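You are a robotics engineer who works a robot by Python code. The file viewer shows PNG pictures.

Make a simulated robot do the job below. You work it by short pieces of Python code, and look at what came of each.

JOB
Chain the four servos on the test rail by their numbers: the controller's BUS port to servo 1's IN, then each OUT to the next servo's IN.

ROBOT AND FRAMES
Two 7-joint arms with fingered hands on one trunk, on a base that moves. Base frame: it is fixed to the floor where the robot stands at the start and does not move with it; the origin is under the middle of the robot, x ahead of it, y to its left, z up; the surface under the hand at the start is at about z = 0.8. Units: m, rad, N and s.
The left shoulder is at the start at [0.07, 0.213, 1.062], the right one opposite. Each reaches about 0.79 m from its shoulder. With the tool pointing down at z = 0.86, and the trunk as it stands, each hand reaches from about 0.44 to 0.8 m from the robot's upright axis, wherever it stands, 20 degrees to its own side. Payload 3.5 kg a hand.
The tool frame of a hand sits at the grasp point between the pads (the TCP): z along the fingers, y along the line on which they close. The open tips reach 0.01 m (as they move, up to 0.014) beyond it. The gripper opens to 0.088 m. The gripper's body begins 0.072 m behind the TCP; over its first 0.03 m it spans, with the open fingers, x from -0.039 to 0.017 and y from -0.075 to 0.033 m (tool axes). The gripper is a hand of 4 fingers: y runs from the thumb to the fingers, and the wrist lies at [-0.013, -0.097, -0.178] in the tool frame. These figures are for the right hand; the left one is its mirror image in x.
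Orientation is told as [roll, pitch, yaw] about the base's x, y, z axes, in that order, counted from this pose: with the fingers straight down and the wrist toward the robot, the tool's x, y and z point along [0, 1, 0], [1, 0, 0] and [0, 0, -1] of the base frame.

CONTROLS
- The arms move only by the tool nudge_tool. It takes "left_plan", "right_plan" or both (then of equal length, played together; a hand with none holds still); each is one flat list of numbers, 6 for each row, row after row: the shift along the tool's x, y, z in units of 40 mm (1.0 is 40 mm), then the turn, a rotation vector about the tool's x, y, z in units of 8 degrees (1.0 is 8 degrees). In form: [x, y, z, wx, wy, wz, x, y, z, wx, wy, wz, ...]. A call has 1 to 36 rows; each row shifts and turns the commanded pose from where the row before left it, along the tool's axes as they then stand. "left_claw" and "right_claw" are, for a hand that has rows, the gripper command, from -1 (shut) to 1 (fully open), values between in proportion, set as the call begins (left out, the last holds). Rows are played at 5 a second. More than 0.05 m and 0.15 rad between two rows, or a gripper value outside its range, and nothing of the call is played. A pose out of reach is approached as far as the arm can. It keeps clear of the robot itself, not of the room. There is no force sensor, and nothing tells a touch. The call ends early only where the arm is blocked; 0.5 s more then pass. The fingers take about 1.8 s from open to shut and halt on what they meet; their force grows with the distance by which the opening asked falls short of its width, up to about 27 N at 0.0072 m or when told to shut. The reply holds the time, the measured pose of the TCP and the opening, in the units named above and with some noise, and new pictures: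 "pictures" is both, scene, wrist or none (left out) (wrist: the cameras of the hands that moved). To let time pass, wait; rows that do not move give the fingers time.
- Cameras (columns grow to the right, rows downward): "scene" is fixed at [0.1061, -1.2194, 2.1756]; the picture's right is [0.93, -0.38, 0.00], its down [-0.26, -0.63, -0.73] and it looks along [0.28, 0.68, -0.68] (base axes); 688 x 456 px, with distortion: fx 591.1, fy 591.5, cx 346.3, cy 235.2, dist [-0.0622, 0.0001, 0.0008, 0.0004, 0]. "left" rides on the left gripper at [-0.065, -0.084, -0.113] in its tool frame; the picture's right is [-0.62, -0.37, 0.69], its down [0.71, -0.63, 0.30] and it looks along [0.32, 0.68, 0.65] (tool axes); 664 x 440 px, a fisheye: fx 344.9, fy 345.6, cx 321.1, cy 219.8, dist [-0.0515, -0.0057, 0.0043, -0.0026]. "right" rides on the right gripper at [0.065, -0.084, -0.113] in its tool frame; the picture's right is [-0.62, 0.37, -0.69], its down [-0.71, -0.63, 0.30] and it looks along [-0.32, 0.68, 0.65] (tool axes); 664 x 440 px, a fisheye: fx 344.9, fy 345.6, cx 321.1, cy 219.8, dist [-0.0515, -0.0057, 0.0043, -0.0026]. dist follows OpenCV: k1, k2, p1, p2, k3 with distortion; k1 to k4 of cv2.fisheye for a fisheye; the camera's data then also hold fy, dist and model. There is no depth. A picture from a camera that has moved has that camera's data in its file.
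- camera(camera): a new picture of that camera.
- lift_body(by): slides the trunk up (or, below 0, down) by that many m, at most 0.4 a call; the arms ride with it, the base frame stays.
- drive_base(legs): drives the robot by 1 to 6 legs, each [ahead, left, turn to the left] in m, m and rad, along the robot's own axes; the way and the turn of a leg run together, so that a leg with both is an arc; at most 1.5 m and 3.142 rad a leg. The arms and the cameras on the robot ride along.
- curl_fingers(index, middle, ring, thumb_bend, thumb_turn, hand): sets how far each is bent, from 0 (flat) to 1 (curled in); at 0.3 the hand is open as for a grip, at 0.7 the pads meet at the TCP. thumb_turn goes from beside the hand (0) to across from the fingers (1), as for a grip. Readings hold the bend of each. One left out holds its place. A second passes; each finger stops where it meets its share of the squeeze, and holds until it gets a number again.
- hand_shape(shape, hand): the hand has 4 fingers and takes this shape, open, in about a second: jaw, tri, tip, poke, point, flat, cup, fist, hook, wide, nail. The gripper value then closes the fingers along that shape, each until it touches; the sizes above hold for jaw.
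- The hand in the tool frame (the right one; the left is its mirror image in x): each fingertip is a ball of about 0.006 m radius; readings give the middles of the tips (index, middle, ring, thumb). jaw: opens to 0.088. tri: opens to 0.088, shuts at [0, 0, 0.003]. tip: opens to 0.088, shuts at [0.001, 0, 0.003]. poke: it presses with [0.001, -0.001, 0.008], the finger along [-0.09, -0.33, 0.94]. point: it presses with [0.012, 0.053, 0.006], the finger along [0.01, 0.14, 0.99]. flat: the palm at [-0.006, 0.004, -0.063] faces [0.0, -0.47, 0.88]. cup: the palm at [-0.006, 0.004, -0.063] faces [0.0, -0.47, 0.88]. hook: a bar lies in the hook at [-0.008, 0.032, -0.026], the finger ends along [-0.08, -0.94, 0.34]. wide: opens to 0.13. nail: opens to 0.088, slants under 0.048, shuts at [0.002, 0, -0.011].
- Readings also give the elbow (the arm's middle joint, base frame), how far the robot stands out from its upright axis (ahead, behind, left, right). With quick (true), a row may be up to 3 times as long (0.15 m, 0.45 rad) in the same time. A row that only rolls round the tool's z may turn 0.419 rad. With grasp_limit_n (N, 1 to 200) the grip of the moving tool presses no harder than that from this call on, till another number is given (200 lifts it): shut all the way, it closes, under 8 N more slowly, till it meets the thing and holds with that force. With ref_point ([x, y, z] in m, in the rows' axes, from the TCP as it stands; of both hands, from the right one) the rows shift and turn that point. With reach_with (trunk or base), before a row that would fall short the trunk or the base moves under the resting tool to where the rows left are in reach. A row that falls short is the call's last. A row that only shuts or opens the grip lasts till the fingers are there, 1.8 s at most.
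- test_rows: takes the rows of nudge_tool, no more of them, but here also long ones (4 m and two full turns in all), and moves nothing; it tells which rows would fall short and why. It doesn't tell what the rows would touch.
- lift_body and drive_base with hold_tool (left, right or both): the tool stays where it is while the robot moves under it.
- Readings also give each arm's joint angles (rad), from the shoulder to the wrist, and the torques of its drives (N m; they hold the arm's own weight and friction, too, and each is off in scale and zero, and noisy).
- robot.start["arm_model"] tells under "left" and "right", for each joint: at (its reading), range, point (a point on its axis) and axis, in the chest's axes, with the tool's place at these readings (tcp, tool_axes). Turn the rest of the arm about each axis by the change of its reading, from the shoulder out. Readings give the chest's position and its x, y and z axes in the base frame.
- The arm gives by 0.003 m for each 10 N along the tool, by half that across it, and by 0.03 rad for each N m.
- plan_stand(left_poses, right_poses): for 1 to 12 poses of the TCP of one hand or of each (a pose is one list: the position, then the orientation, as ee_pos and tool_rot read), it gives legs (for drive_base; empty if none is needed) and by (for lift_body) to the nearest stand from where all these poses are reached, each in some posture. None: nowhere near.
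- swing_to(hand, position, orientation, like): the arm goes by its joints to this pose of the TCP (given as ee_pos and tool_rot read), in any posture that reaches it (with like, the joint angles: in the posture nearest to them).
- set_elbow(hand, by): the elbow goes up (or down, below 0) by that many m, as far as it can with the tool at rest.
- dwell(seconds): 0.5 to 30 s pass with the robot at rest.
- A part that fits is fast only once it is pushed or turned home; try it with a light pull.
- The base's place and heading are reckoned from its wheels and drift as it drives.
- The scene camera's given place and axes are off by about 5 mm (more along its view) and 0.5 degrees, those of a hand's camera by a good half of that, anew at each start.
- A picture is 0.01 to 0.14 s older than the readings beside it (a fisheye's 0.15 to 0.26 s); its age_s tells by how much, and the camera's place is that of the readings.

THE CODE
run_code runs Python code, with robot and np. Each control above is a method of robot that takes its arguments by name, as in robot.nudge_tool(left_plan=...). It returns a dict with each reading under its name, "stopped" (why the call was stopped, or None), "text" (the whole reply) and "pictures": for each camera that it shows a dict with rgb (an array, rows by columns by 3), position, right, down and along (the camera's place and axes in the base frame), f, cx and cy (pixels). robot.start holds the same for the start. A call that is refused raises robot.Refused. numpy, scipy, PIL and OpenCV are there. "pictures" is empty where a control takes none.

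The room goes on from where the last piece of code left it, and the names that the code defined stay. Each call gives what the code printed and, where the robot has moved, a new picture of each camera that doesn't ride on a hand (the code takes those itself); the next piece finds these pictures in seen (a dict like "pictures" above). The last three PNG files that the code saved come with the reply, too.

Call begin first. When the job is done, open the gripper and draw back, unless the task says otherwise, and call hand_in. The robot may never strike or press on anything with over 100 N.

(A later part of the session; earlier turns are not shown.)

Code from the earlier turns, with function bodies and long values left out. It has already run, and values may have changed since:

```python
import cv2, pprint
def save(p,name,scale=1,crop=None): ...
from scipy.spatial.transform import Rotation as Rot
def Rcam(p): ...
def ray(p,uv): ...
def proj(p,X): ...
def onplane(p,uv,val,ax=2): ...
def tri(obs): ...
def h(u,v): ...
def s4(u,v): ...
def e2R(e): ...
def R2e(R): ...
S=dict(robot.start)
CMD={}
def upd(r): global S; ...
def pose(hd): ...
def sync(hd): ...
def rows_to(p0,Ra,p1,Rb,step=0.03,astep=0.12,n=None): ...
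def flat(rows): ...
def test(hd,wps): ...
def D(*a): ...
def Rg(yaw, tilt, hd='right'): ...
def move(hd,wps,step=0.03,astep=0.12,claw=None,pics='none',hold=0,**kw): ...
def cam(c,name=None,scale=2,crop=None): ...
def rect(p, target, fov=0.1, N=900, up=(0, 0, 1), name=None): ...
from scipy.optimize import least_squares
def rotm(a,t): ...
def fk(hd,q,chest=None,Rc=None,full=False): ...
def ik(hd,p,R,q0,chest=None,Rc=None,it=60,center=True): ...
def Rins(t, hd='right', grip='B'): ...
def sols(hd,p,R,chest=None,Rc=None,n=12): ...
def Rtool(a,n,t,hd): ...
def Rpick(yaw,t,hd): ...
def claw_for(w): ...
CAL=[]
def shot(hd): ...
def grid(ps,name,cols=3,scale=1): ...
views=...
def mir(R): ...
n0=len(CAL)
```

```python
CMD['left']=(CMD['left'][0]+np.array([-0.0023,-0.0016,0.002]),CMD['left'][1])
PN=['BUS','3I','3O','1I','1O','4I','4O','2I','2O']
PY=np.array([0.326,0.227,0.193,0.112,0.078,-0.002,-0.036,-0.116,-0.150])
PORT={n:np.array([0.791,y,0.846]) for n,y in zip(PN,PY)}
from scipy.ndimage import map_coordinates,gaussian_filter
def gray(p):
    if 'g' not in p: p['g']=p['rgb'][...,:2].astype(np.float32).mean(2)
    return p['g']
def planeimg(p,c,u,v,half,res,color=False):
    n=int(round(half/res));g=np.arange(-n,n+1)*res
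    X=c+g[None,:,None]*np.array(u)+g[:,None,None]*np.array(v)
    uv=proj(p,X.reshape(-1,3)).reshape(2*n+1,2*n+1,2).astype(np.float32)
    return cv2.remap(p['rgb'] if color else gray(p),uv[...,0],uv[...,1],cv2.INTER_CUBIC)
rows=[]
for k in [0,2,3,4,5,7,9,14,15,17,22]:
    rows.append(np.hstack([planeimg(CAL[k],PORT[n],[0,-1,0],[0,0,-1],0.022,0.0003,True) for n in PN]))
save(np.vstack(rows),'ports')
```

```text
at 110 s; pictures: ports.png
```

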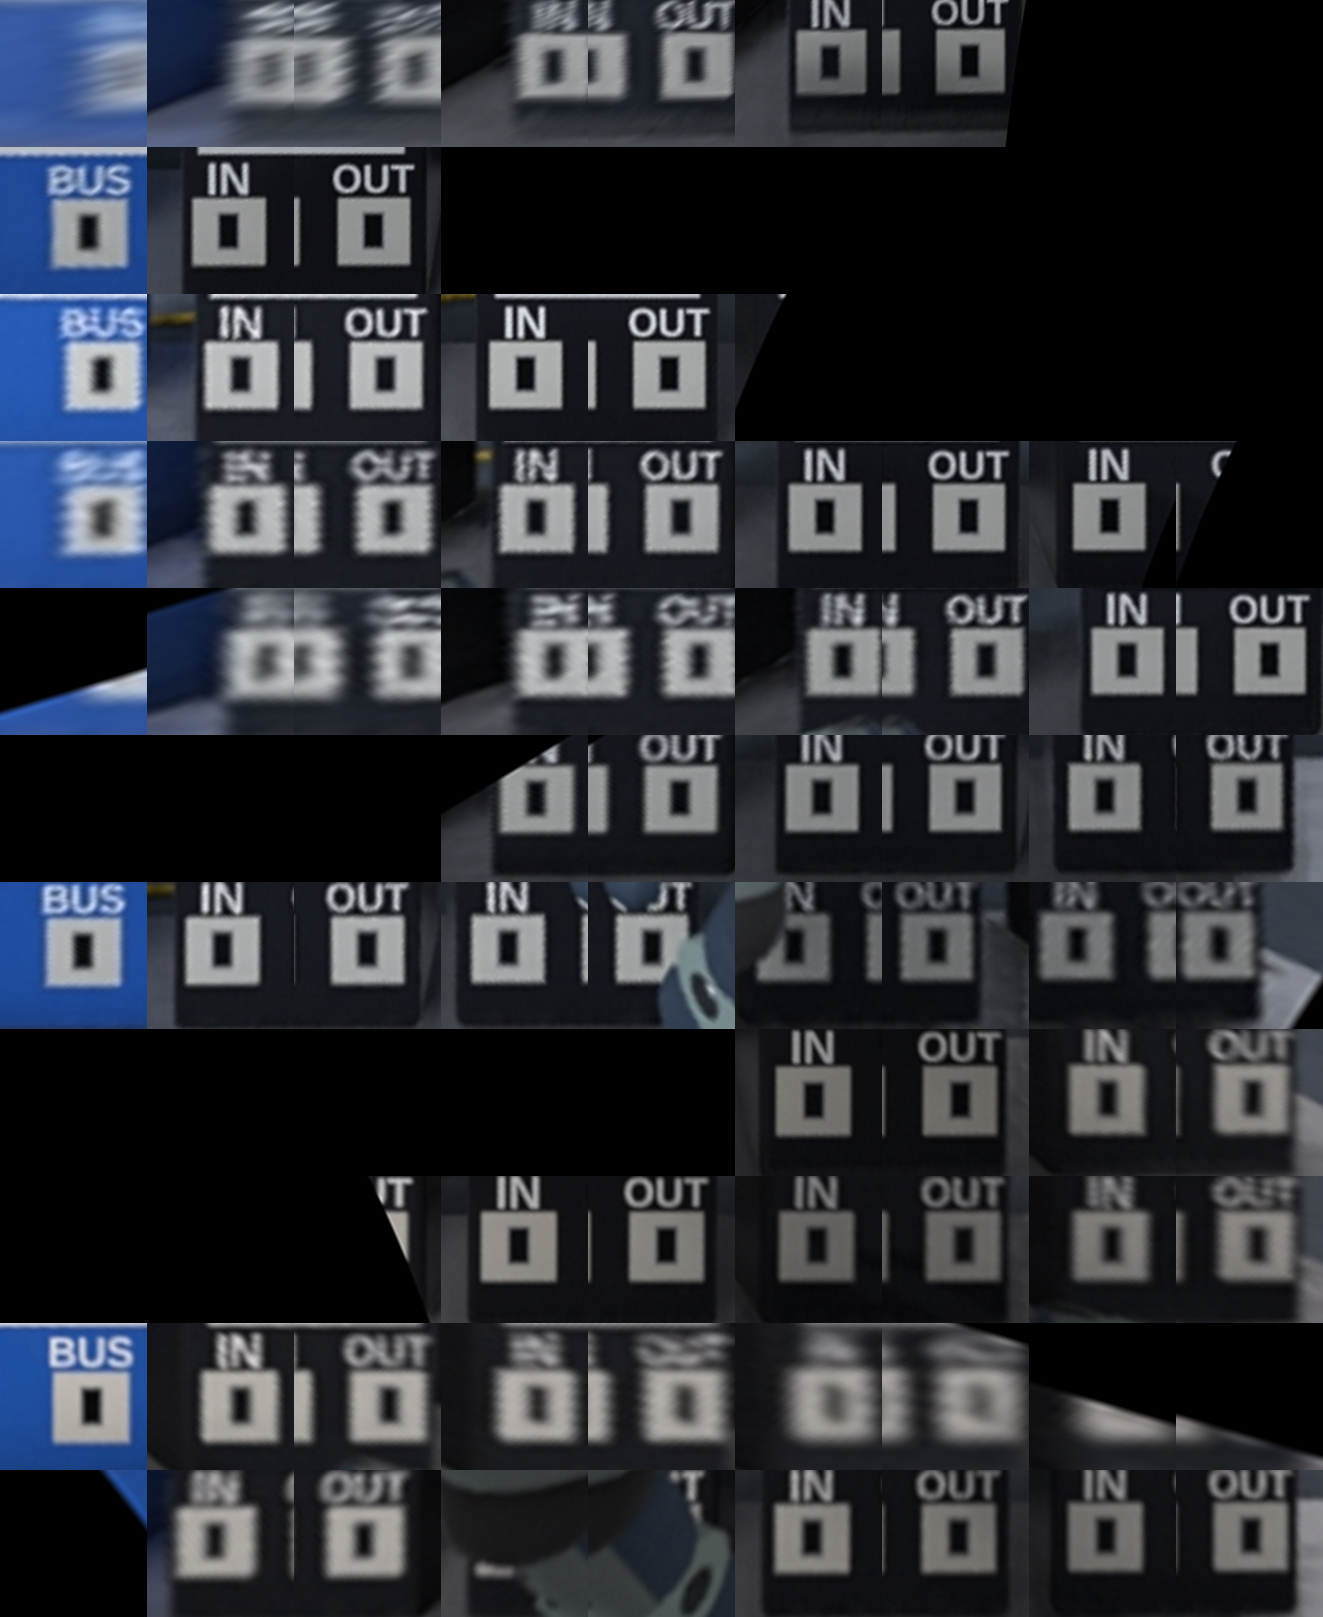

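```python
HE={'left':np.zeros(6),'right':np.zeros(6)}
def corr(p,x=None):
    x=HE[p['hd']] if x is None else x
    R=Rcam(p);q=dict(p);gray(p);q['g']=p['g']
    q['position']=p['position']+R@x[:3];R2=R@Rot.from_rotvec(x[3:]).as_matrix()
    q['right'],q['down'],q['along']=R2.T
    return q
RES=0.0002
def mktpl(res=RES,blur=0.0005):
    n=int(round(0.0135/res));g=np.arange(-n,n+1)*res
    bx=lambda h_:np.clip((h_-np.abs(g))/res+0.5,0,1)
    T=np.outer(bx(0.0102),bx(0.011))-np.outer(bx(0.0054),bx(0.003))
    T=gaussian_filter(T,blur/res).astype(np.float32)
    k=int(round(0.0025/res))
    return T[k:-k or None][:, :] if False else T
TPL=mktpl()
TM=np.ones_like(TPL);TM[:int(0.0029/RES)]=0   # ignore lettering above the square
def subpk(M):
    i,j=np.unravel_index(np.nanargmax(M),M.shape);di=dj=0
    if 0<i<M.shape[0]-1: di=0.5*(M[i-1,j]-M[i+1,j])/(M[i-1,j]-2*M[i,j]+M[i+1,j])
    if 0<j<M.shape[1]-1: dj=0.5*(M[i,j-1]-M[i,j+1])/(M[i,j-1]-2*M[i,j]+M[i,j+1])
    return i+di,j+dj,M[i,j]
RU=np.array([0,-1.,0]);RV=np.array([0,0,-1.])
def findport(q,c,search=0.012):
    uv=proj(q,[c+a*0.014*RU+b*0.013*RV for a in(-1,1) for b in (-1,1)])
    if uv.min()<2 or uv[:,0].max()>661 or uv[:,1].max()>437 or np.hypot(*(uv-[q['cx'],q['cy']]).T).max()>335: return None
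    if (c-q['position'])@q['along']<0: return None
    J=np.stack([proj(q,c+0.001*RU)-proj(q,c),proj(q,c+0.001*RV)-proj(q,c)],1)
    sv=np.linalg.svd(J)[1]
    if sv[1]<0.55: return None
    im=planeimg(q,c,RU,RV,0.0135+search,RES)
    k=int(0.0024/RES)
    M=cv2.matchTemplate(im,TPL[k:],cv2.TM_CCOEFF_NORMED)[k:]
    i,j,s=subpk(M);n=(M.shape[1]-1)/2
    X=c+(j-n)*RES*RU+(i-n)*RES*RV
    return proj(q,X),s,sv[1]
def detect(ps,search,th=0.85):
    obs=[]
    for k,p in enumerate(ps):
        q=corr(p)
        for n in PN:
            f=findport(q,PORT[n],search)
            if f is not None and f[1]>th: obs.append((k,n,f[0],f[1]))
    return obs
def bundle(obs,perview=False):
    def un(x): return {'left':x[:6],'right':x[6:12]},dict(zip(PN,x[12:39].reshape(9,3)))
    def res(x):
        he,P=un(x);qs=[corr(p,he[p['hd']]) for p in CAL]
        return np.concatenate([proj(qs[k],P[n])-uv for k,n,uv,s in obs])
    x0=np.r_[HE['left'],HE['right'],np.concatenate([PORT[n] for n in PN])]
    s=least_squares(res,x0,loss='soft_l1',f_scale=0.5,x_scale=1e-3)
    he,P=un(s.x);HE.update(he);PORT.update(P);return s.fun.reshape(-1,2)
for sr in (0.012,0.004):
    obs=detect(CAL,sr);e=bundle(obs);print(len(obs),'rms',np.sqrt((e**2).mean()),'med',np.median(np.abs(e)))
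print(HE)
for n in PN: print(n,PORT[n])
for k in range(len(CAL)):
    ee=np.array([e[i] for i,o in enumerate(obs) if o[0]==k]);print(k,len(ee),np.round(ee.mean(0),2),np.round(ee.std(0),2))
```

```text
106 rms 0.860641906098279 med 0.5196121425022113
104 rms 0.8596971238168183 med 0.5157449646269754
{'left': array([ 0.0018, -0.0009,  0.0012, -0.0026, -0.0014, -0.0056]), 'right': array([ 0.0032,  0.0038, -0.004 ,  0.0033, -0.004 , -0.0041])}
BUS [0.79   0.3236 0.8446]
3I [0.7896 0.2255 0.8454]
3O [0.79   0.1914 0.8454]
1I [0.7906 0.1109 0.8461]
1O [0.7922 0.0768 0.8451]
4I [ 0.793  -0.0042  0.8453]
4O [ 0.7935 -0.0382  0.8456]
2I [ 0.7942 -0.1192  0.8459]
2O [ 0.7944 -0.1531  0.8461]
0 2 [-0.66  0.39] [0.31 0.  ]
1 3 [ 1.36 -2.13] [0.24 0.26]
2 3 [-1.09  0.25] [0.16 0.46]
3 5 [1.09 0.77] [0.45 0.3 ]
4 5 [ 0.62 -0.09] [0.3  0.42]
5 4 [ 0.26 -0.09] [0.35 0.05]
6 3 [ 0.64 -0.26] [0.48 0.19]
7 5 [-0.63 -0.99] [0.16 0.26]
8 5 [ 0.31 -0.31] [0.12 0.33]
9 6 [-1.27  0.32] [0.42 0.24]
10 4 [-0.31 -0.31] [0.29 0.14]
11 6 [-0.23  0.77] [0.43 0.23]
12 3 [ 0.28 -1.36] [0.23 0.23]
13 3 [1.4  0.05] [0.16 0.07]
14 4 [0.56 0.62] [0.19 0.03]
15 6 [-0.76 -0.59] [0.5  0.14]
16 5 [-0.59  1.63] [0.57 0.88]
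17 3 [ 0.86 -0.23] [0.56 0.41]
18 3 [-1.09  1.87] [0.55 0.14]
19 4 [-0.33 -0.03] [0.12 0.28]
20 4 [ 0.21 -1.13] [0.29 0.36]
21 7 [ 0.57 -0.16] [0.48 0.35]
22 5 [ 0.17 -0.25] [0.19 0.12]
23 6 [-0.77  0.84] [0.34 0.6 ]
at 110 s; pictures: none, as the robot has not moved
```

```python
from scipy.sparse import lil_matrix
def railpts(x0,z0,yaw,ys): return {n:np.array([x0-np.sin(yaw)*y,np.cos(yaw)*y,z0]) for n,y in zip(PN,ys)}
NV=len(CAL)
def un2(x): return {'left':x[:6],'right':x[6:12]},x[12:15],x[15:24],x[24:].reshape(NV,6)
byv={k:[(n,uv) for kk,n,uv,s in obs if kk==k] for k in range(NV)}
def res2(x):
    he,rl,ys,pv=un2(x);P=railpts(*rl,ys);out=[]
    for k,p in enumerate(CAL):
        q=corr(p,he[p['hd']]+pv[k])
        out.append(((proj(q,[P[n] for n,_ in byv[k]])-np.array([uv for _,uv in byv[k]]))/0.12).ravel())
    out.append((pv/np.array([.0008]*3+[.003]*3)).ravel())
    out.append((x[:12].reshape(2,6)/np.array([.003]*3+[.005]*3)).ravel())
    return np.concatenate(out)
x0=np.r_[HE['left'],HE['right'],0.793,0.8455,0.01,[PORT[n][1] for n in PN],np.zeros(NV*6)]
s=least_squares(res2,x0,loss='soft_l1',f_scale=2,x_scale=1e-3)
he,rl,ys,pv=un2(s.x);HE.update(he);RAIL=rl.copy();RYS=ys.copy();PORT.update(railpts(*rl,ys))
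print(HE,rl,ys,np.diff(ys));print('px rms',0.12*np.sqrt((s.fun[:2*len(obs)]**2).mean()),pv.std(0))
RA=np.array([np.cos(RAIL[2]),np.sin(RAIL[2]),0]);RU=np.array([np.sin(RAIL[2]),-np.cos(RAIL[2]),0])
for k,p in enumerate(CAL): p['q']=corr(p,HE[p['hd']]+pv[k])
a=planeimg(CAL[13]['q'],PORT['1I'],RU,RV,0.016,0.00005,True);b=planeimg(CAL[2]['q'],PORT['3I'],RU,RV,0.016,0.00005,True)
save(np.hstack([a,b]),'slot')
for im in (a,b):
    g=im[...,:2].mean(2);c=g.shape[0]//2
    for prof in (g[c-40:c+40].mean(0),g[:,c-20:c+20].mean(1)):
        th=(np.percentile(prof,80)+np.percentile(prof,10))/2
        print((np.where(np.diff((prof>th).astype(int)))[0]+0.5-c)*0.05)
```

```text
{'left': array([ 0.0015, -0.0005,  0.0019, -0.0009,  0.0008, -0.0037]), 'right': array([ 0.0019,  0.0038, -0.0049,  0.0027,  0.0021, -0.0025])} [0.7925 0.8456 0.0113] [ 0.3235  0.2256  0.1916  0.1108  0.0767 -0.0042 -0.0383 -0.1192 -0.1532] [-0.0979 -0.034  -0.0809 -0.034  -0.0809 -0.034  -0.0809 -0.034 ]
px rms 0.0255007574572393 [0.0004 0.0005 0.0005 0.0011 0.0011 0.0009]
[-11.175  -2.575   3.125  11.325]
[-15.125 -10.425  -5.275   4.975  10.525]
[-11.225  -2.975   2.725  11.275]
[-15.625 -10.375  -5.325   4.975  10.425]
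at 110 s; pictures: slot.png
```

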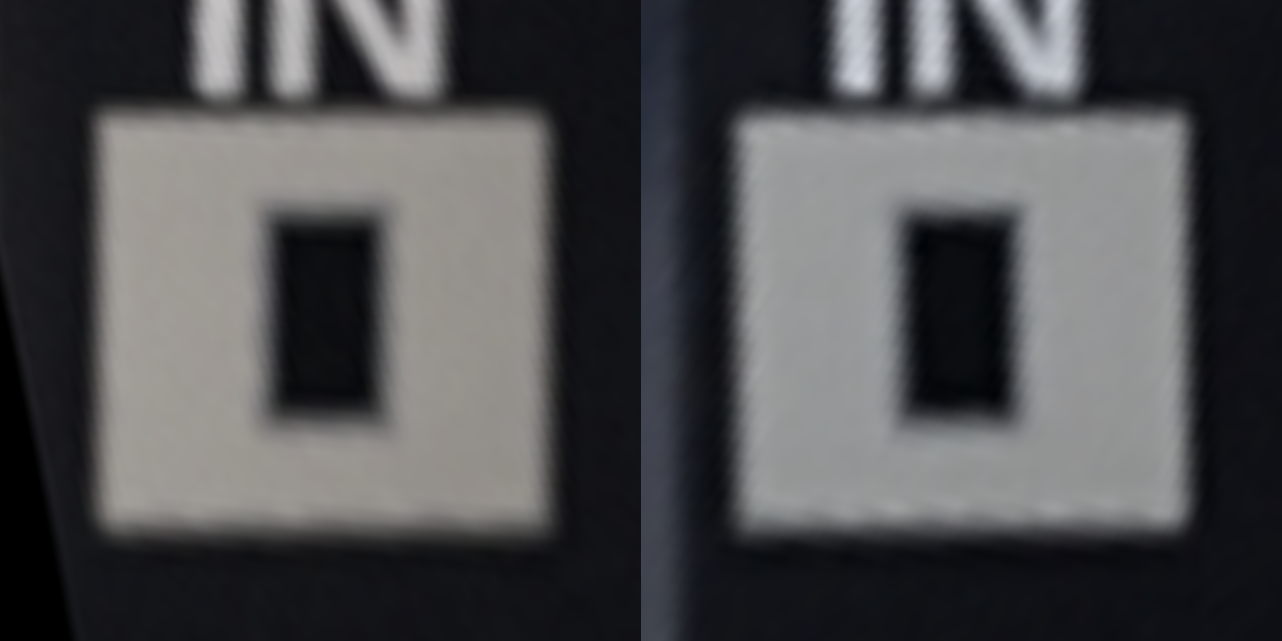

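```python
import itertools
DIM=dict(L=0.025,W=0.014,T=0.010,l=0.009,w=0.010,t=0.005,r=0.0008,r2=0.0004)
def boxes(d): return [(np.array([-d['L']/2,0,0]),np.array([d['L'],d['W'],d['T']])/2,d['r']),(np.array([d['l']/2-0.001,0,0]),np.array([d['l']+0.002,d['w'],d['t']])/2,d['r2'])]
def raybox(o,dr,c,hh):
    with np.errstate(divide='ignore',invalid='ignore'):
        t1=(c-hh-o)/dr;t2=(c+hh-o)/dr
    tn=np.minimum(t1,t2).max(-1);tf=np.maximum(t1,t2).min(-1)
    return (tn<tf)&(tf>0)
def silsamples(q,P,R,d,ds=0.0008):
    o=R.T@(q['position']-P);B=boxes(d);out=[]
    for b,(c,hh,r) in enumerate(B):
        for ax in range(3):
            i,j=[k for k in range(3) if k!=ax]
            for si in(-1,1):
                for sj in(-1,1):
                    fi=si*(o[i]-c[i])>hh[i]-r;fj=sj*(o[j]-c[j])>hh[j]-r
                    if fi==fj: continue
                    n=max(2,int(2*(hh[ax]-0.001)/ds))
                    for f in np.linspace(-1,1,n)*(hh[ax]-0.001)/hh[ax]:
                        u=np.zeros(3);u[ax]=f;u[i]=si;u[j]=sj
                        X=c+u*(hh-r);e=np.eye(3)[ax];nr=np.cross(X-o,e);nr/=np.linalg.norm(nr)
                        if nr[i]*si+nr[j]*sj<0: nr=-nr
                        c2,h2,_=B[1-b]
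                        if raybox(o,X+nr*(r+0.0003)-o,c2,h2+0.0006): continue
                        out.append((b,*u,*nr))
    return np.array(out)
def silpts(sm,d):
    B=boxes(d);b=sm[:,0].astype(int);c=np.array([x[0] for x in B])[b];hh=np.array([x[1] for x in B])[b];r=np.array([x[2] for x in B])[b][:,None]
    return c+sm[:,1:4]*(hh-r)+sm[:,4:7]*r
def white(q):
    if 'w' not in q: q['w']=q['rgb'].astype(np.float32).min(2)
    return q['w']
def edges(q,P,R,d,rad,keep=None,gmin=8):
    sm=silsamples(q,P,R,d);X=silpts(sm,d)
    if keep is not None: m=keep(X,q);sm=sm[m];X=X[m]
    uv=proj(q,X@R.T+P)
    ax=np.argmin(np.abs(sm[:,1:4]),1);tg=proj(q,(X+0.0005*np.eye(3)[ax])@R.T+P)-uv;tg/=np.linalg.norm(tg,axis=1,keepdims=True)
    nn=np.c_[tg[:,1],-tg[:,0]];sg=np.sign(((proj(q,(X+0.0005*sm[:,4:7])@R.T+P)-uv)*nn).sum(1));nn*=sg[:,None]
    ts=np.arange(-rad-1.5,rad+1.51,0.25);I=0
    for o_ in(-0.7,0,0.7):
        Q=uv[:,None]+ts[None,:,None]*nn[:,None]+o_*tg[:,None]
        I=I+map_coordinates(white(q),[Q[...,1],Q[...,0]],order=1,mode='nearest')/3
    G=gaussian_filter(-np.gradient(I,0.25,axis=1),(0,2));k=np.argmax(G[:,5:-5],1)+5;ar=np.arange(len(k))
    g0,g1,g2=G[ar,k-1],G[ar,k],G[ar,k+1];ok=(g1>=g0)&(g1>=g2)&(g1>gmin)
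    t=ts[k]+0.25*0.5*(g0-g2)/np.minimum(g0-2*g1+g2,-1e-6)
    return sm[ok],(uv+t[:,None]*nn)[ok],nn[ok],g1[ok]
def fitplug(qs,P,R,rads=(5,3,2,1.5),keep=None,free=(),prior=None,flat_=False,verbose=True,gmin=8):
    d=dict(DIM);P=np.array(P,float);R=R.copy()
    for rad in rads:
        E=[edges(q,P,R,d,rad,keep,gmin) for q in qs]
        def un(x):
            dd=dict(d)
            for i,k in enumerate(free): dd[k]=d[k]+x[6+i]
            return P+x[:3],Rot.from_rotvec(x[3:6]).as_matrix()@R,dd
        def res(x):
            P2,R2,dd=un(x)
            o=[((proj(q,silpts(sm,dd)@R2.T+P2)-uv)*nn).sum(1) for q,(sm,uv,nn,g) in zip(qs,E) if len(sm)]
            if flat_: o.append(R2[2,:2]*300)
            if prior is not None: o.append(prior(P2,R2))
            return np.concatenate(o)
        s=least_squares(res,np.zeros(6+len(free)),loss='cauchy',f_scale=0.25*rad,x_scale=[1e-3]*3+[0.05]*3+[1e-3]*len(free))
        P,R,d=un(s.x)
    if verbose: print('n',[len(e[0]) for e in E],'med res',np.round(np.median(np.abs(s.fun)),2))
    return P,R,d,E
def drawplug(q,P,R,d=None,E=None,half=45,sc=6,extra=None):
    d=d or DIM;c=proj(q,P-0.006*R[:,0]);x0,y0=int(c[0])-half,int(c[1])-half
    M=np.array([[sc,0,-x0*sc],[0,sc,-y0*sc]],float)
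    im=cv2.warpAffine(q['rgb'],M,(2*half*sc,2*half*sc),flags=cv2.INTER_CUBIC)
    f=lambda uv:tuple(np.round((uv-[x0,y0])*sc).astype(int).tolist())
    sm=silsamples(q,P,R,d)
    for uv in proj(q,silpts(sm,d)@R.T+P): cv2.circle(im,f(uv),1,(255,0,0),-1)
    if E is not None:
        for uv in E[1]: cv2.circle(im,f(uv),1,(0,255,0),-1)
    if extra is not None:
        for uv in proj(q,extra): cv2.circle(im,f(uv),1,(255,255,0),-1)
    return im
def Rflat(yaw): return Rot.from_euler('z',yaw,degrees=True).as_matrix()
qs=[CAL[k]['q'] for k in (3,16,17,23)]
def blob(q,X,rad=30):
    c=proj(q,X);w=white(q);yy,xx=np.mgrid[:w.shape[0],:w.shape[1]];m0=np.hypot(xx-c[0],yy-c[1])<rad*1.8
    th=(np.median(w[m0])+np.percentile(w[m0],99.5))/2
    n,lab,st,cen=cv2.connectedComponentsWithStats(((w>th)&m0).astype(np.uint8))
    k=1+np.argmax(st[1:,4]/(1+np.hypot(*(cen[1:]-c).T)/rad));return cen[k],np.c_[xx[lab==k],yy[lab==k]]
X,e=tri([(q,blob(q,[0.58,0.135,0.797])[0]) for q in qs]);print(X,e)
P,R,d,E=fitplug(qs,X+[0,0.009,-0.002],Rflat(90),rads=(7,5,3,2,1.5,1.5),free=('L','W','T','l','w','t'))
print(P,Rot.from_matrix(R).as_euler('xyz',degrees=True),d)
grid([drawplug(q,P,R,d,e) for q,e in zip(qs,E)],'plug',2)
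```

```text
[0.5752 0.1325 0.7798] [array([-12.8, -16.6]), array([  6.9, -28.4]), array([-3.4, 22.6]), array([11.7,  7.1])]
n [24, 54, 0, 49] med res 0.15
[0.5761 0.1338 0.8115] [ 1.3406 21.849  89.7021] {'L': np.float64(0.006496094333280109), 'W': np.float64(0.014908203266674622), 'T': np.float64(0.015045746890856967), 'l': np.float64(0.023298618218100312), 'w': np.float64(0.014806039013679873), 't': np.float64(-0.028269479856612656), 'r': 0.0008, 'r2': 0.0004}
at 110 s; pictures: plug.png
```

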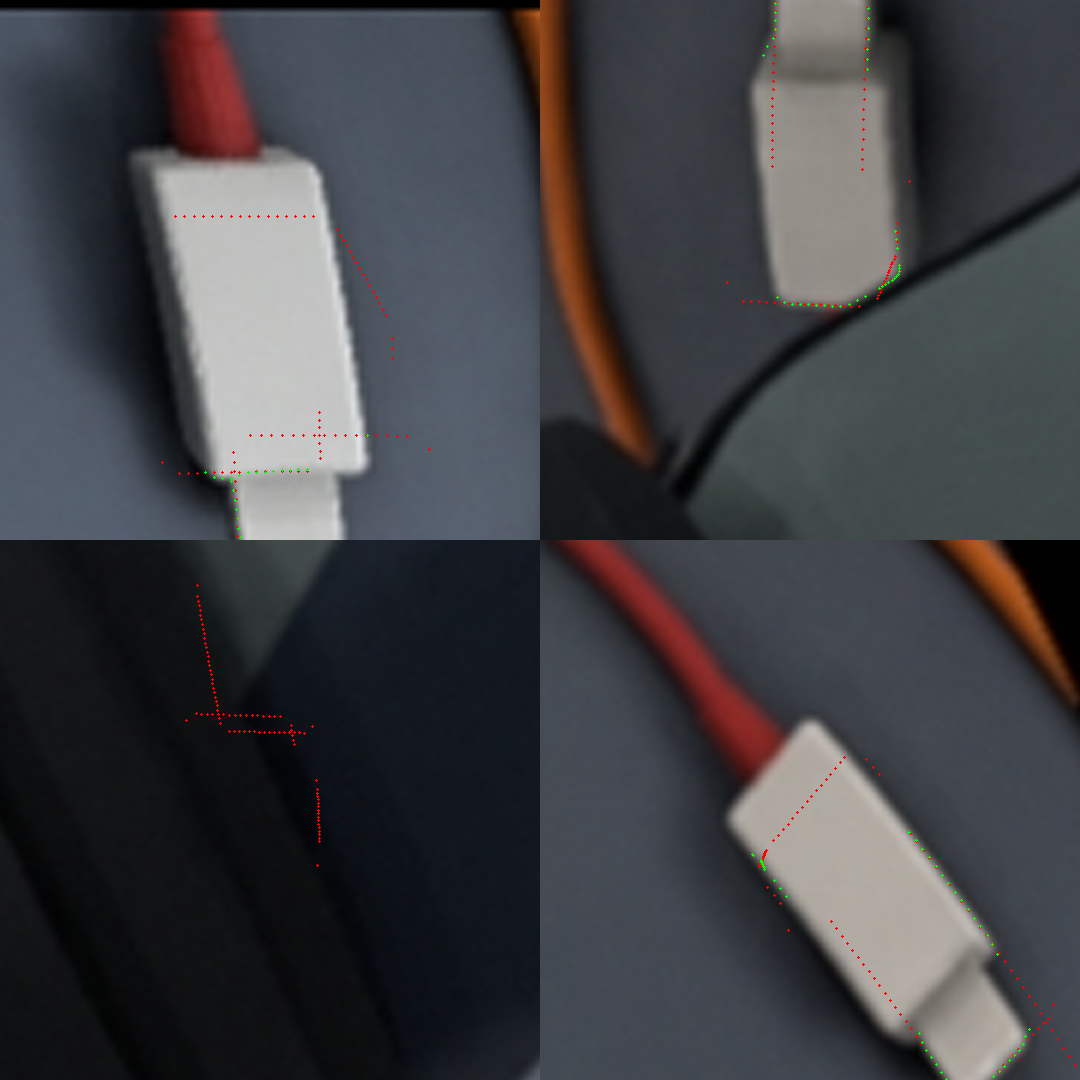

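```python
def silsamples(q,P,R,d,ds=0.0008):
    o=R.T@(q['position']-P);B=boxes(d);out=[]
    for b,(c,hh,r) in enumerate(B):
        for ax in range(3):
            i,j=[k for k in range(3) if k!=ax]
            for si in(-1,1):
                for sj in(-1,1):
                    fi=si*(o[i]-c[i])>hh[i]-r;fj=sj*(o[j]-c[j])>hh[j]-r
                    if not(fi or fj): continue
                    n=max(2,int(2*(hh[ax]-0.001)/ds))
                    for f in np.linspace(-1,1,n)*(hh[ax]-0.001)/hh[ax]:
                        u=np.zeros(3);u[ax]=f;u[i]=si;u[j]=sj
                        X=c+u*(hh-r);e=np.eye(3)[ax];c2,h2,_=B[1-b];v=(o-X)/np.linalg.norm(o-X)
                        if fi and fj:
                            if min(si*v[i],sj*v[j])<0.12: continue
                            nr=np.zeros(3);nr[i]=si*.7071;nr[j]=sj*.7071;kind=1
                            if raybox(X+nr*r,v,c2,h2+0.0006): continue
                        else:
                            nr=np.cross(X-o,e);nr/=np.linalg.norm(nr);kind=0
                            if nr[i]*si+nr[j]*sj<0: nr=-nr
                            if raybox(o,X+nr*(r+0.0003)-o,c2,h2+0.0006): continue
                        out.append((b,*u,*nr,kind))
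    return np.array(out)
def edges(q,P,R,d,rad,keep=None,gmin=6):
    sm=silsamples(q,P,R,d);X=silpts(sm,d)
    if keep is not None: m=keep(X,q,P,R);sm=sm[m];X=X[m]
    uv=proj(q,X@R.T+P)
    ax=np.argmin(np.abs(sm[:,1:4]),1);tg=proj(q,(X+0.0005*np.eye(3)[ax])@R.T+P)-uv;tg/=np.linalg.norm(tg,axis=1,keepdims=True)
    nn=np.c_[tg[:,1],-tg[:,0]];sg=np.sign(((proj(q,(X+0.0005*sm[:,4:7])@R.T+P)-uv)*nn).sum(1)+1e-9);nn*=sg[:,None]
    ts=np.arange(-rad-1.5,rad+1.51,0.25);I=0
    for o_ in(-0.7,0,0.7):
        Q=uv[:,None]+ts[None,:,None]*nn[:,None]+o_*tg[:,None]
        I=I+map_coordinates(white(q),[Q[...,1],Q[...,0]],order=1,mode='nearest')/3
    G=gaussian_filter(-np.gradient(I,0.25,axis=1),(0,2));inn=sm[:,7]==1;G[inn]=np.abs(G[inn])
    Wt=G*np.exp(-0.5*(ts/(1.0*rad))**2)
    pk=np.zeros_like(G,bool);pk[:,1:-1]=(G[:,1:-1]>=G[:,:-2])&(G[:,1:-1]>=G[:,2:]);Wt=np.where(pk,Wt,-1)
    k=np.argmax(Wt[:,5:-5],1)+5;ar=np.arange(len(k))
    g0,g1,g2=G[ar,k-1],G[ar,k],G[ar,k+1];ok=pk[ar,k]&(g1>gmin)
    t=ts[k]+0.25*0.5*(g0-g2)/np.minimum(g0-2*g1+g2,-1e-6)
    return sm[ok],(uv+t[:,None]*nn)[ok],nn[ok],g1[ok]
qs=[CAL[k]['q'] for k in (3,16,23,11)]
X,e=tri([(q,blob(q,[0.58,0.135,0.797])[0]) for q in qs[:3]]);print(X,e)
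P,R,d,E=fitplug(qs,X+[0,0.009,-0.002],Rflat(90),rads=(7,5,4,3),flat_=True)
P,R,d,E=fitplug(qs,P,R,rads=(4,3,2,1.5,1.5),free=('L','W','T','l','w','t'))
print(P,Rot.from_matrix(R).as_euler('xyz',degrees=True),d)
grid([drawplug(q,P,R,d,e,half=55,sc=5) for q,e in zip(qs,E)],'plug',2)
```

```text
[0.5768 0.1344 0.8103] [array([-0.6, -0.8]), array([-0.6,  0.7]), array([0.6, 1.2])]
n [158, 161, 132, 111] med res 0.6
n [137, 153, 131, 98] med res 0.18
[0.5768 0.1451 0.805 ] [ 0.1878  0.6831 90.5593] {'L': np.float64(0.024365839320166702), 'W': np.float64(0.013946204882986807), 'T': np.float64(0.008803174032520376), 'l': np.float64(0.007913162318468874), 'w': np.float64(0.009286245619072419), 't': np.float64(0.0028440713181309414), 'r': 0.0008, 'r2': 0.0004}
at 110 s; pictures: plug.png
```

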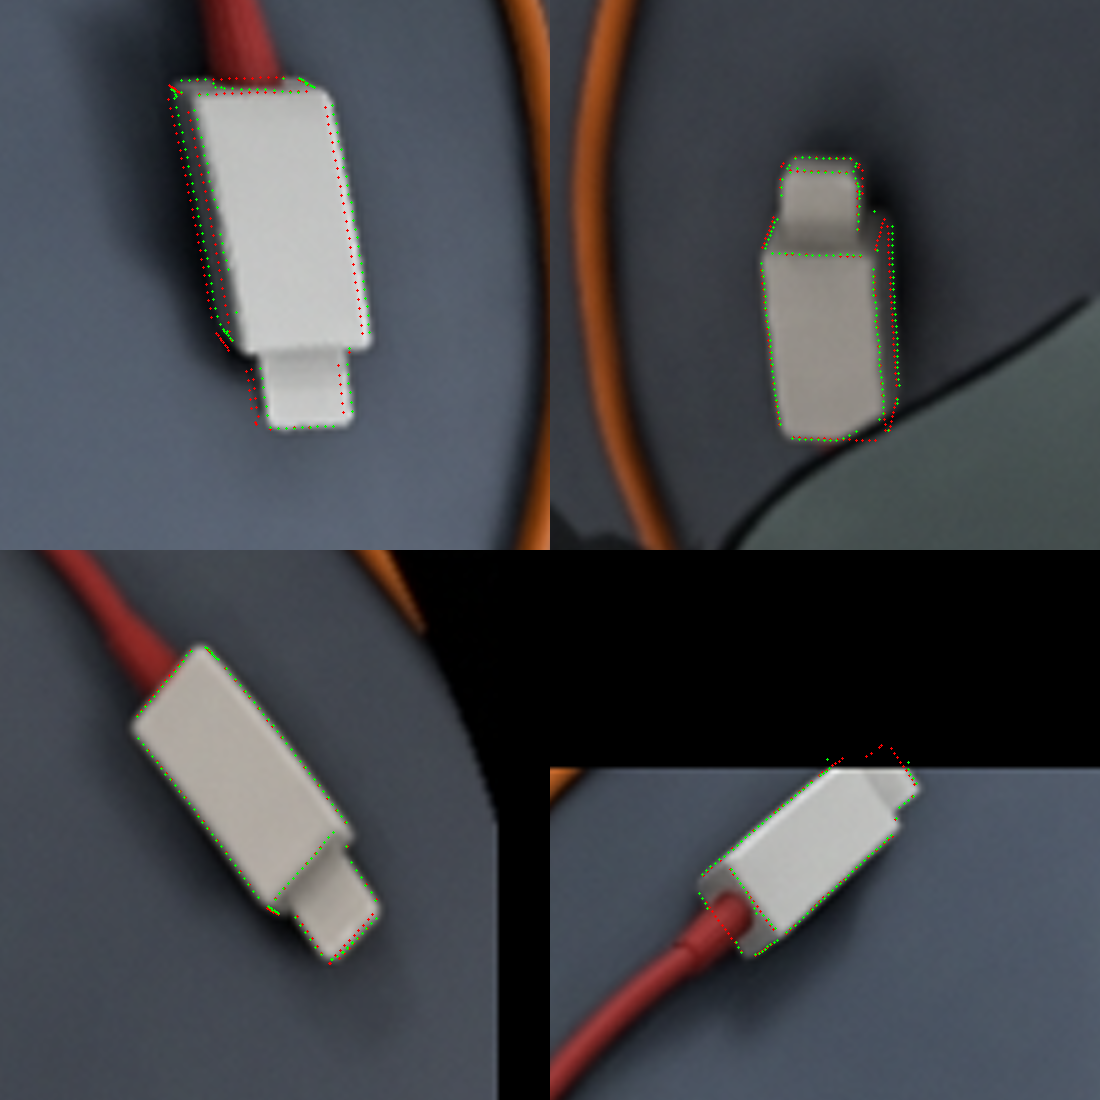

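```python
DIM.update(L=0.0242,W=0.014,T=0.0095,l=0.008,w=0.0094,t=0.004)
TZ=0.800
def ov(q,lines,sc=3,crop=None):
    im=cv2.resize(q['rgb'],None,fx=sc,fy=sc,interpolation=cv2.INTER_CUBIC)
    for (a,b,col) in lines:
        for uv in proj(q,np.linspace(a,b,40)): cv2.circle(im,tuple(((uv+0.5)*sc-0.5).astype(int).tolist()),1,col,-1)
    if crop: im=im[crop[1]*sc:crop[3]*sc,crop[0]*sc:crop[2]*sc]
    return im
c=PORT['1I']
L=[]
for dx,z,col in [(-0.008,0.825,(255,0,0)),(-0.008,0.80,(0,255,0)),(0,0.825,(255,255,0)),(0,0.90,(0,255,255))]:
    a=c+dx*RA;a[2]=z;L.append((a-0.2*RU,a+0.2*RU,col))
ims=[ov(CAL[0]['q'],L,3,(50,0,330,260)),ov(CAL[8]['q'],L,3,(0,0,280,260)),ov(CAL[4]['q'],L,3,(20,60,300,320)),ov(CAL[13]['q'],L,3,(360,0,640,260))]
grid(ims,'rail',2)
```

```text
at 110 s; pictures: rail.png
```

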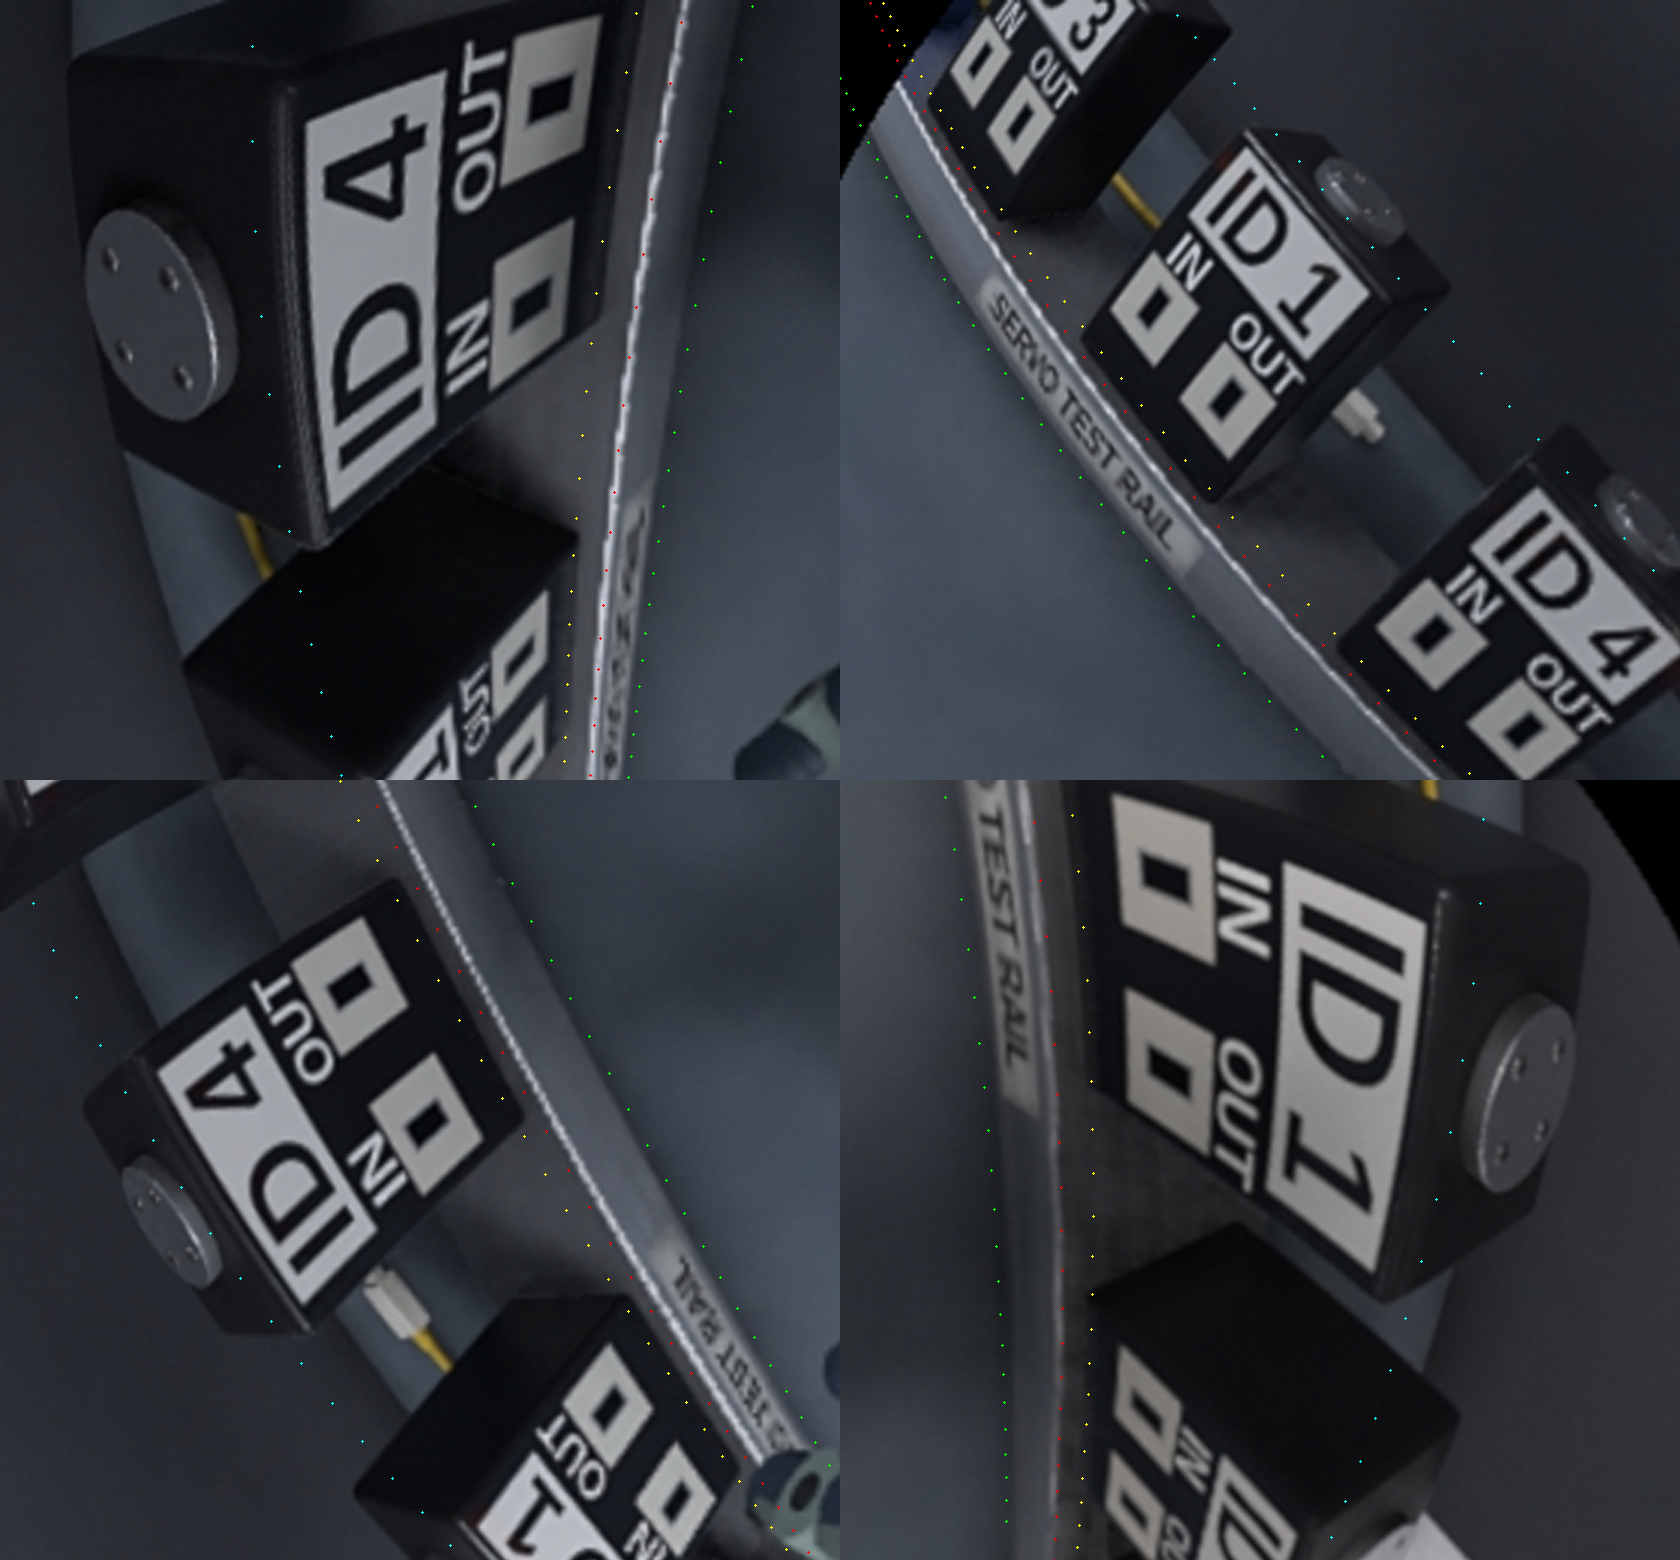

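```python
T0=35
TIPZ=0.0027
def settle(hd,p,R=None,n=2,tol=0.0004):
    # trim the commanded pose till the measured one is on target
    for k in range(n):
        pm,Rm=pose(hd);e=np.array(p)-pm;er=Rot.from_matrix(R@Rm.T).as_rotvec() if R is not None else np.zeros(3)
        if np.linalg.norm(e)<tol and np.linalg.norm(er)<0.004: break
        c,C=CMD[hd];move(hd,[(c+e,Rot.from_rotvec(er).as_matrix()@C)],hold=1)
def pickpose(P,R,hd,back=0.016,t=None,h=0.0058):
    t=T0 if t is None else t
    yaw=np.degrees(np.arctan2(R[1,0],R[0,0]));Q=Rpick(yaw,t,hd)
    c=P-back*R[:,0];c[2]=TZ+h
    return c-TIPZ*Q[:,2],Q
move('left',[([0.68,0.28,0.90],Rg(-30,40,'left')),([0.68,0.28,0.84],Rg(-30,40,'left'))])
Pp,Rp=P.copy(),R.copy()
g,G=pickpose(Pp,Rp,'right')
move('right',[(g+[0,-0.02,0.12],G),(g+[0,0,0.025],G)],claw=claw_for(0.032))
a=shot('right');b=shot('left');qa,qb=corr(a),corr(b)
P,R,d,E=fitplug([qa,qb],Pp,Rp,flat_=True);print(P,Rot.from_matrix(R).as_euler('xyz',degrees=True))
save(a,'a',2);save(b,'b',2);grid([drawplug(q,P,R,d,e) for q,e in zip([qa,qb],E)],'plug',2)
```

```text
left at [0.6794 0.2796 0.8405] err mm [-0.6 -0.4  0.5] rot err deg [ 0.1  -0.05 -0.32] open 0.0157
right at [0.5764 0.1253 0.8335] err mm [-0.6 -2.2  0.5] rot err deg [-0.22 -0.29  0.24] open 0.0315
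n [96, 94] med res 0.18
[0.5768 0.1449 0.8057] [-0.0234 -0.0468 90.595 ]
at 118 s; pictures: scene, a.png, b.png, plug.png
```

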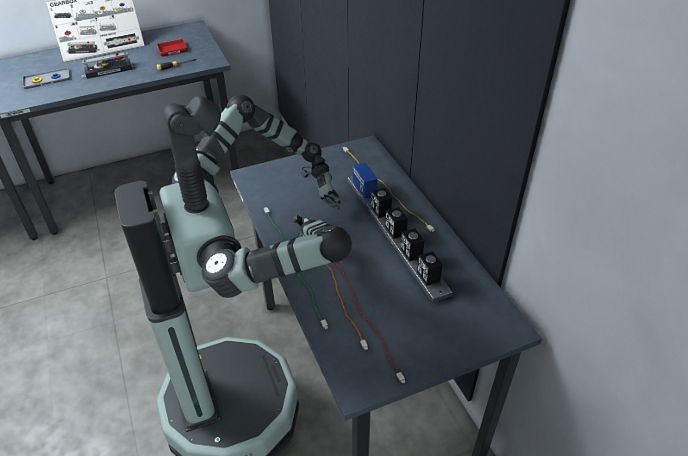

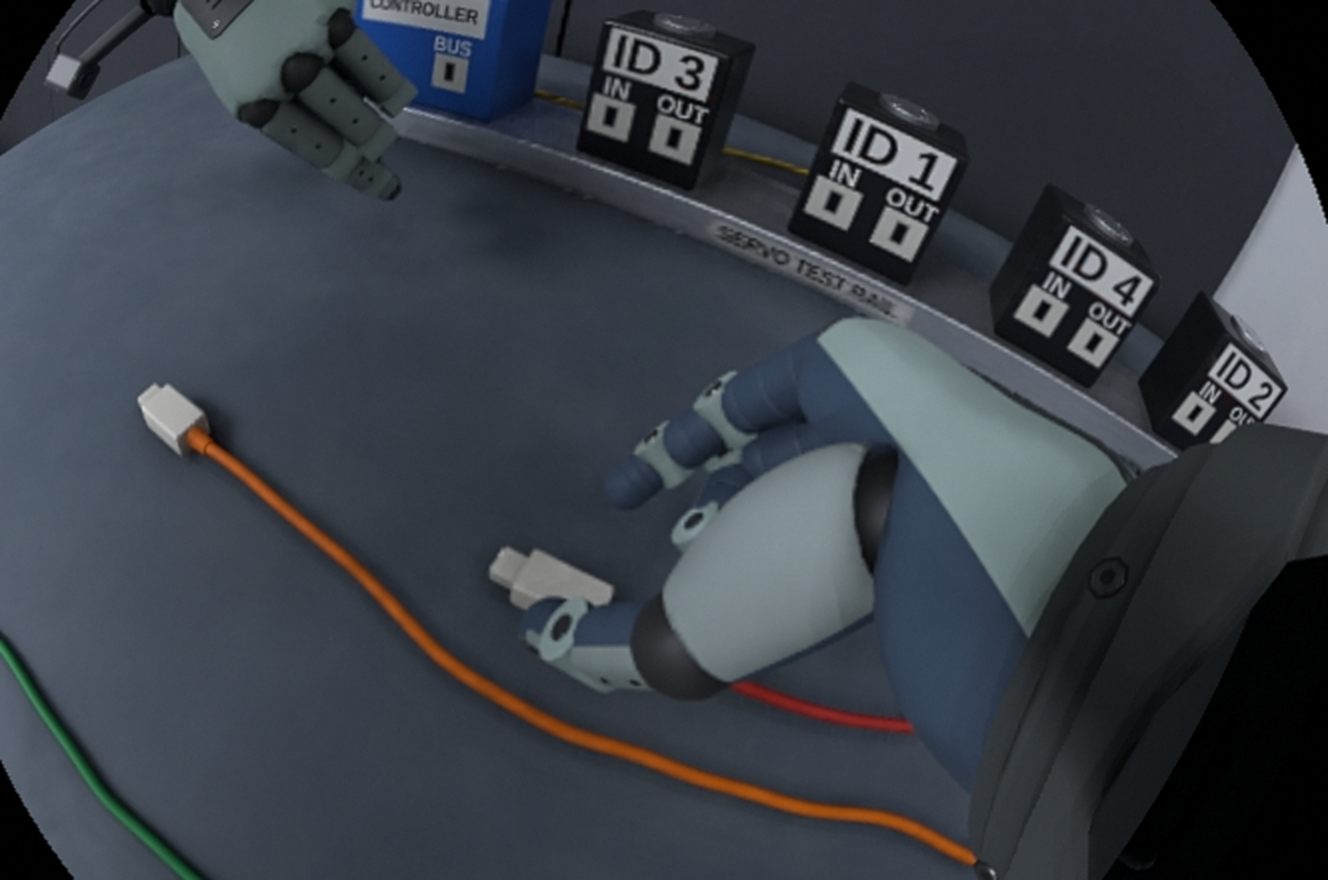

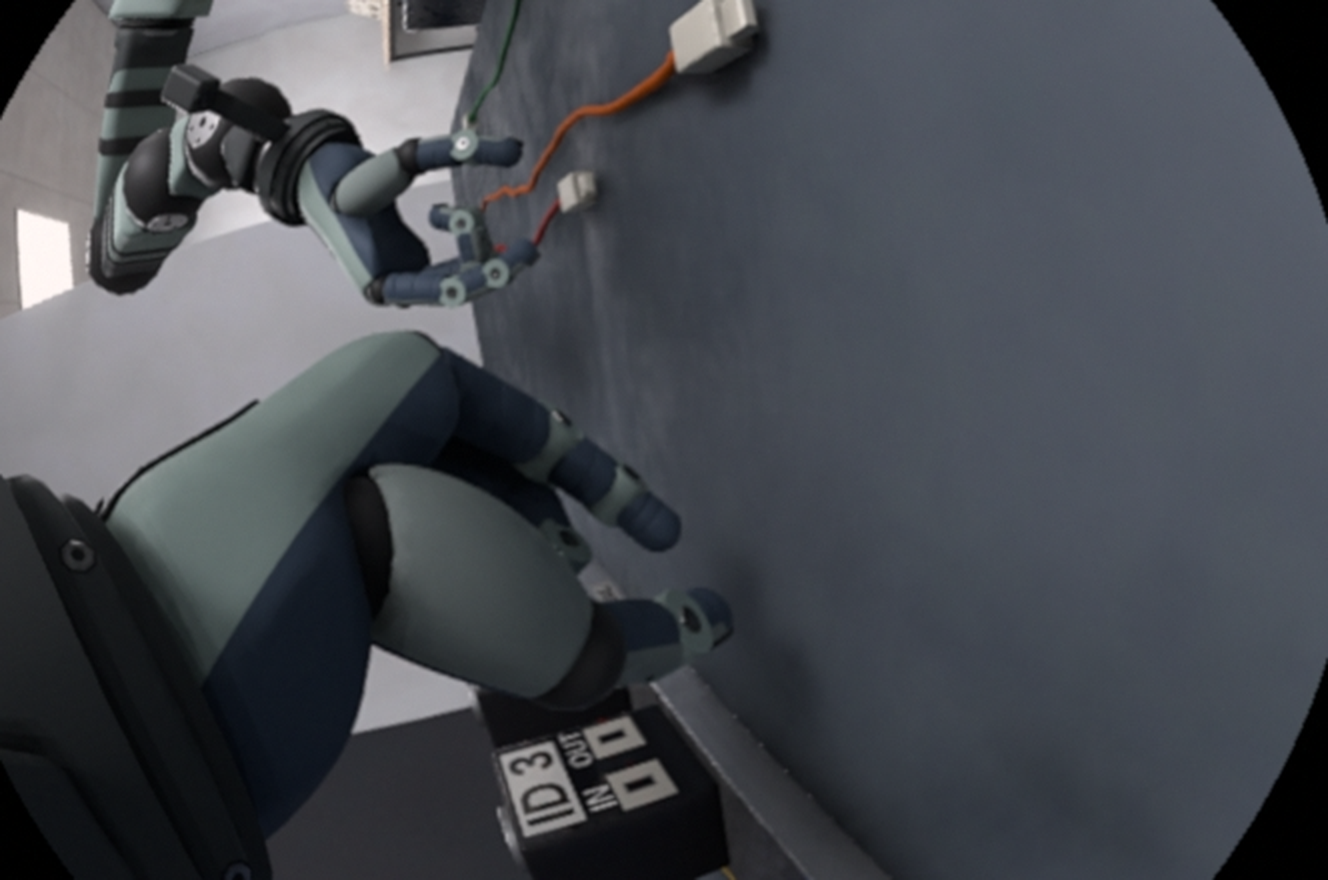

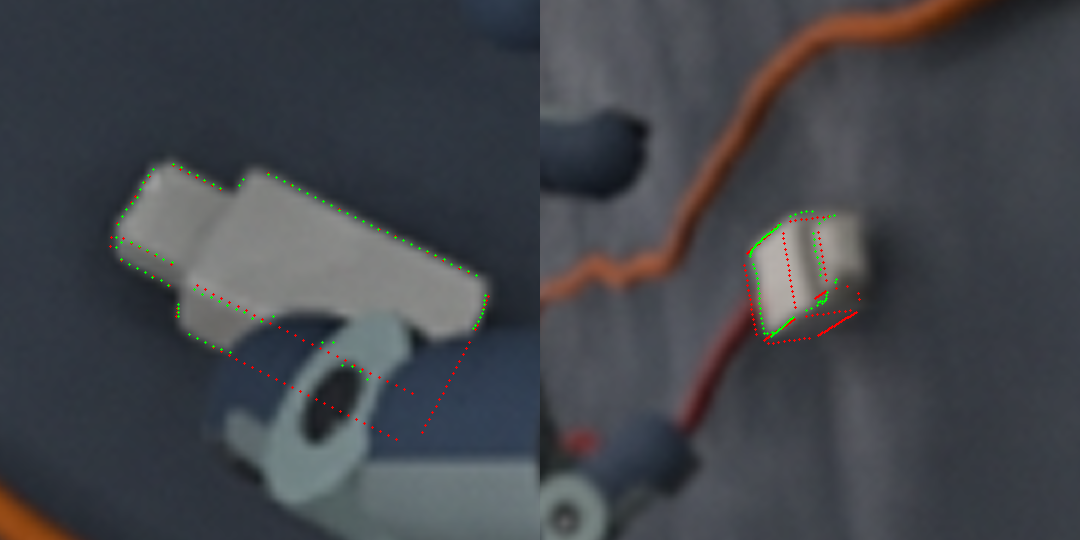

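```python
g,G=pickpose(Pp,Rp,'right')
settle('right',g+[0,0,0.025],G)
c,C=CMD['right'];move('right',[(c+[0,0,-0.021],C)],step=0.008,hold=1)
settle('right',g+[0,0,0.004],G)
c,C=CMD['right'];move('right',[(c+[0,0,-0.0035],C)],step=0.002,hold=1)
a=shot('right');b=shot('left');qa,qb=corr(a),corr(b)
print(g,pose('right')[0],S['right_fingertips'])
def tips(hd):
    p,R=pose(hd);return np.array(S[hd+'_fingertips'])@R.T+p
print(tips('right'))
grid([drawplug(q,Pp,Rp,half=70,sc=5,extra=tips('right')) for q in [qa,qb]],'plug',2)
```

```text
right at [0.5767 0.1278 0.8335] err mm [-0.6 -1.8  1.3] rot err deg [-0.21 -0.12  0.31] open 0.0315
right at [0.5767 0.1277 0.8334] err mm [-1.  -1.6  1.7] rot err deg [-0.21  0.05  0.38] open 0.0315
right at [0.5771 0.1297 0.8106] err mm [-0.6  0.4 -0.1] rot err deg [ 0.08 -0.12 -0.13] open 0.0315
right at [0.5753 0.127  0.8137] err mm [-2.3 -0.2  1.6] rot err deg [-0.08 -0.12 -0.06] open 0.0315
right at [0.5788 0.1269 0.8106] err mm [-0.5 -0.8  0.1] rot err deg [-0.19 -0.   -0.1 ] open 0.0315
right at [0.5772 0.1277 0.8095] err mm [-2.1  0.   2.5] rot err deg [-0.02 -0.06 -0.05] open 0.032
[0.577  0.1275 0.808 ] [0.5773 0.1278 0.8097] [[-0.0002, 0.0229, 0.0028], [-0.007, -0.003, -0.0386], [-0.0207, -0.0061, -0.0463], [0.0007, -0.0225, 0.0035]]
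[[0.6002 0.1295 0.8072]
 [0.5746 0.0999 0.8373]
 [0.5717 0.0842 0.8357]
 [0.5548 0.1302 0.8073]]
at 124 s; pictures: scene, plug.png
```

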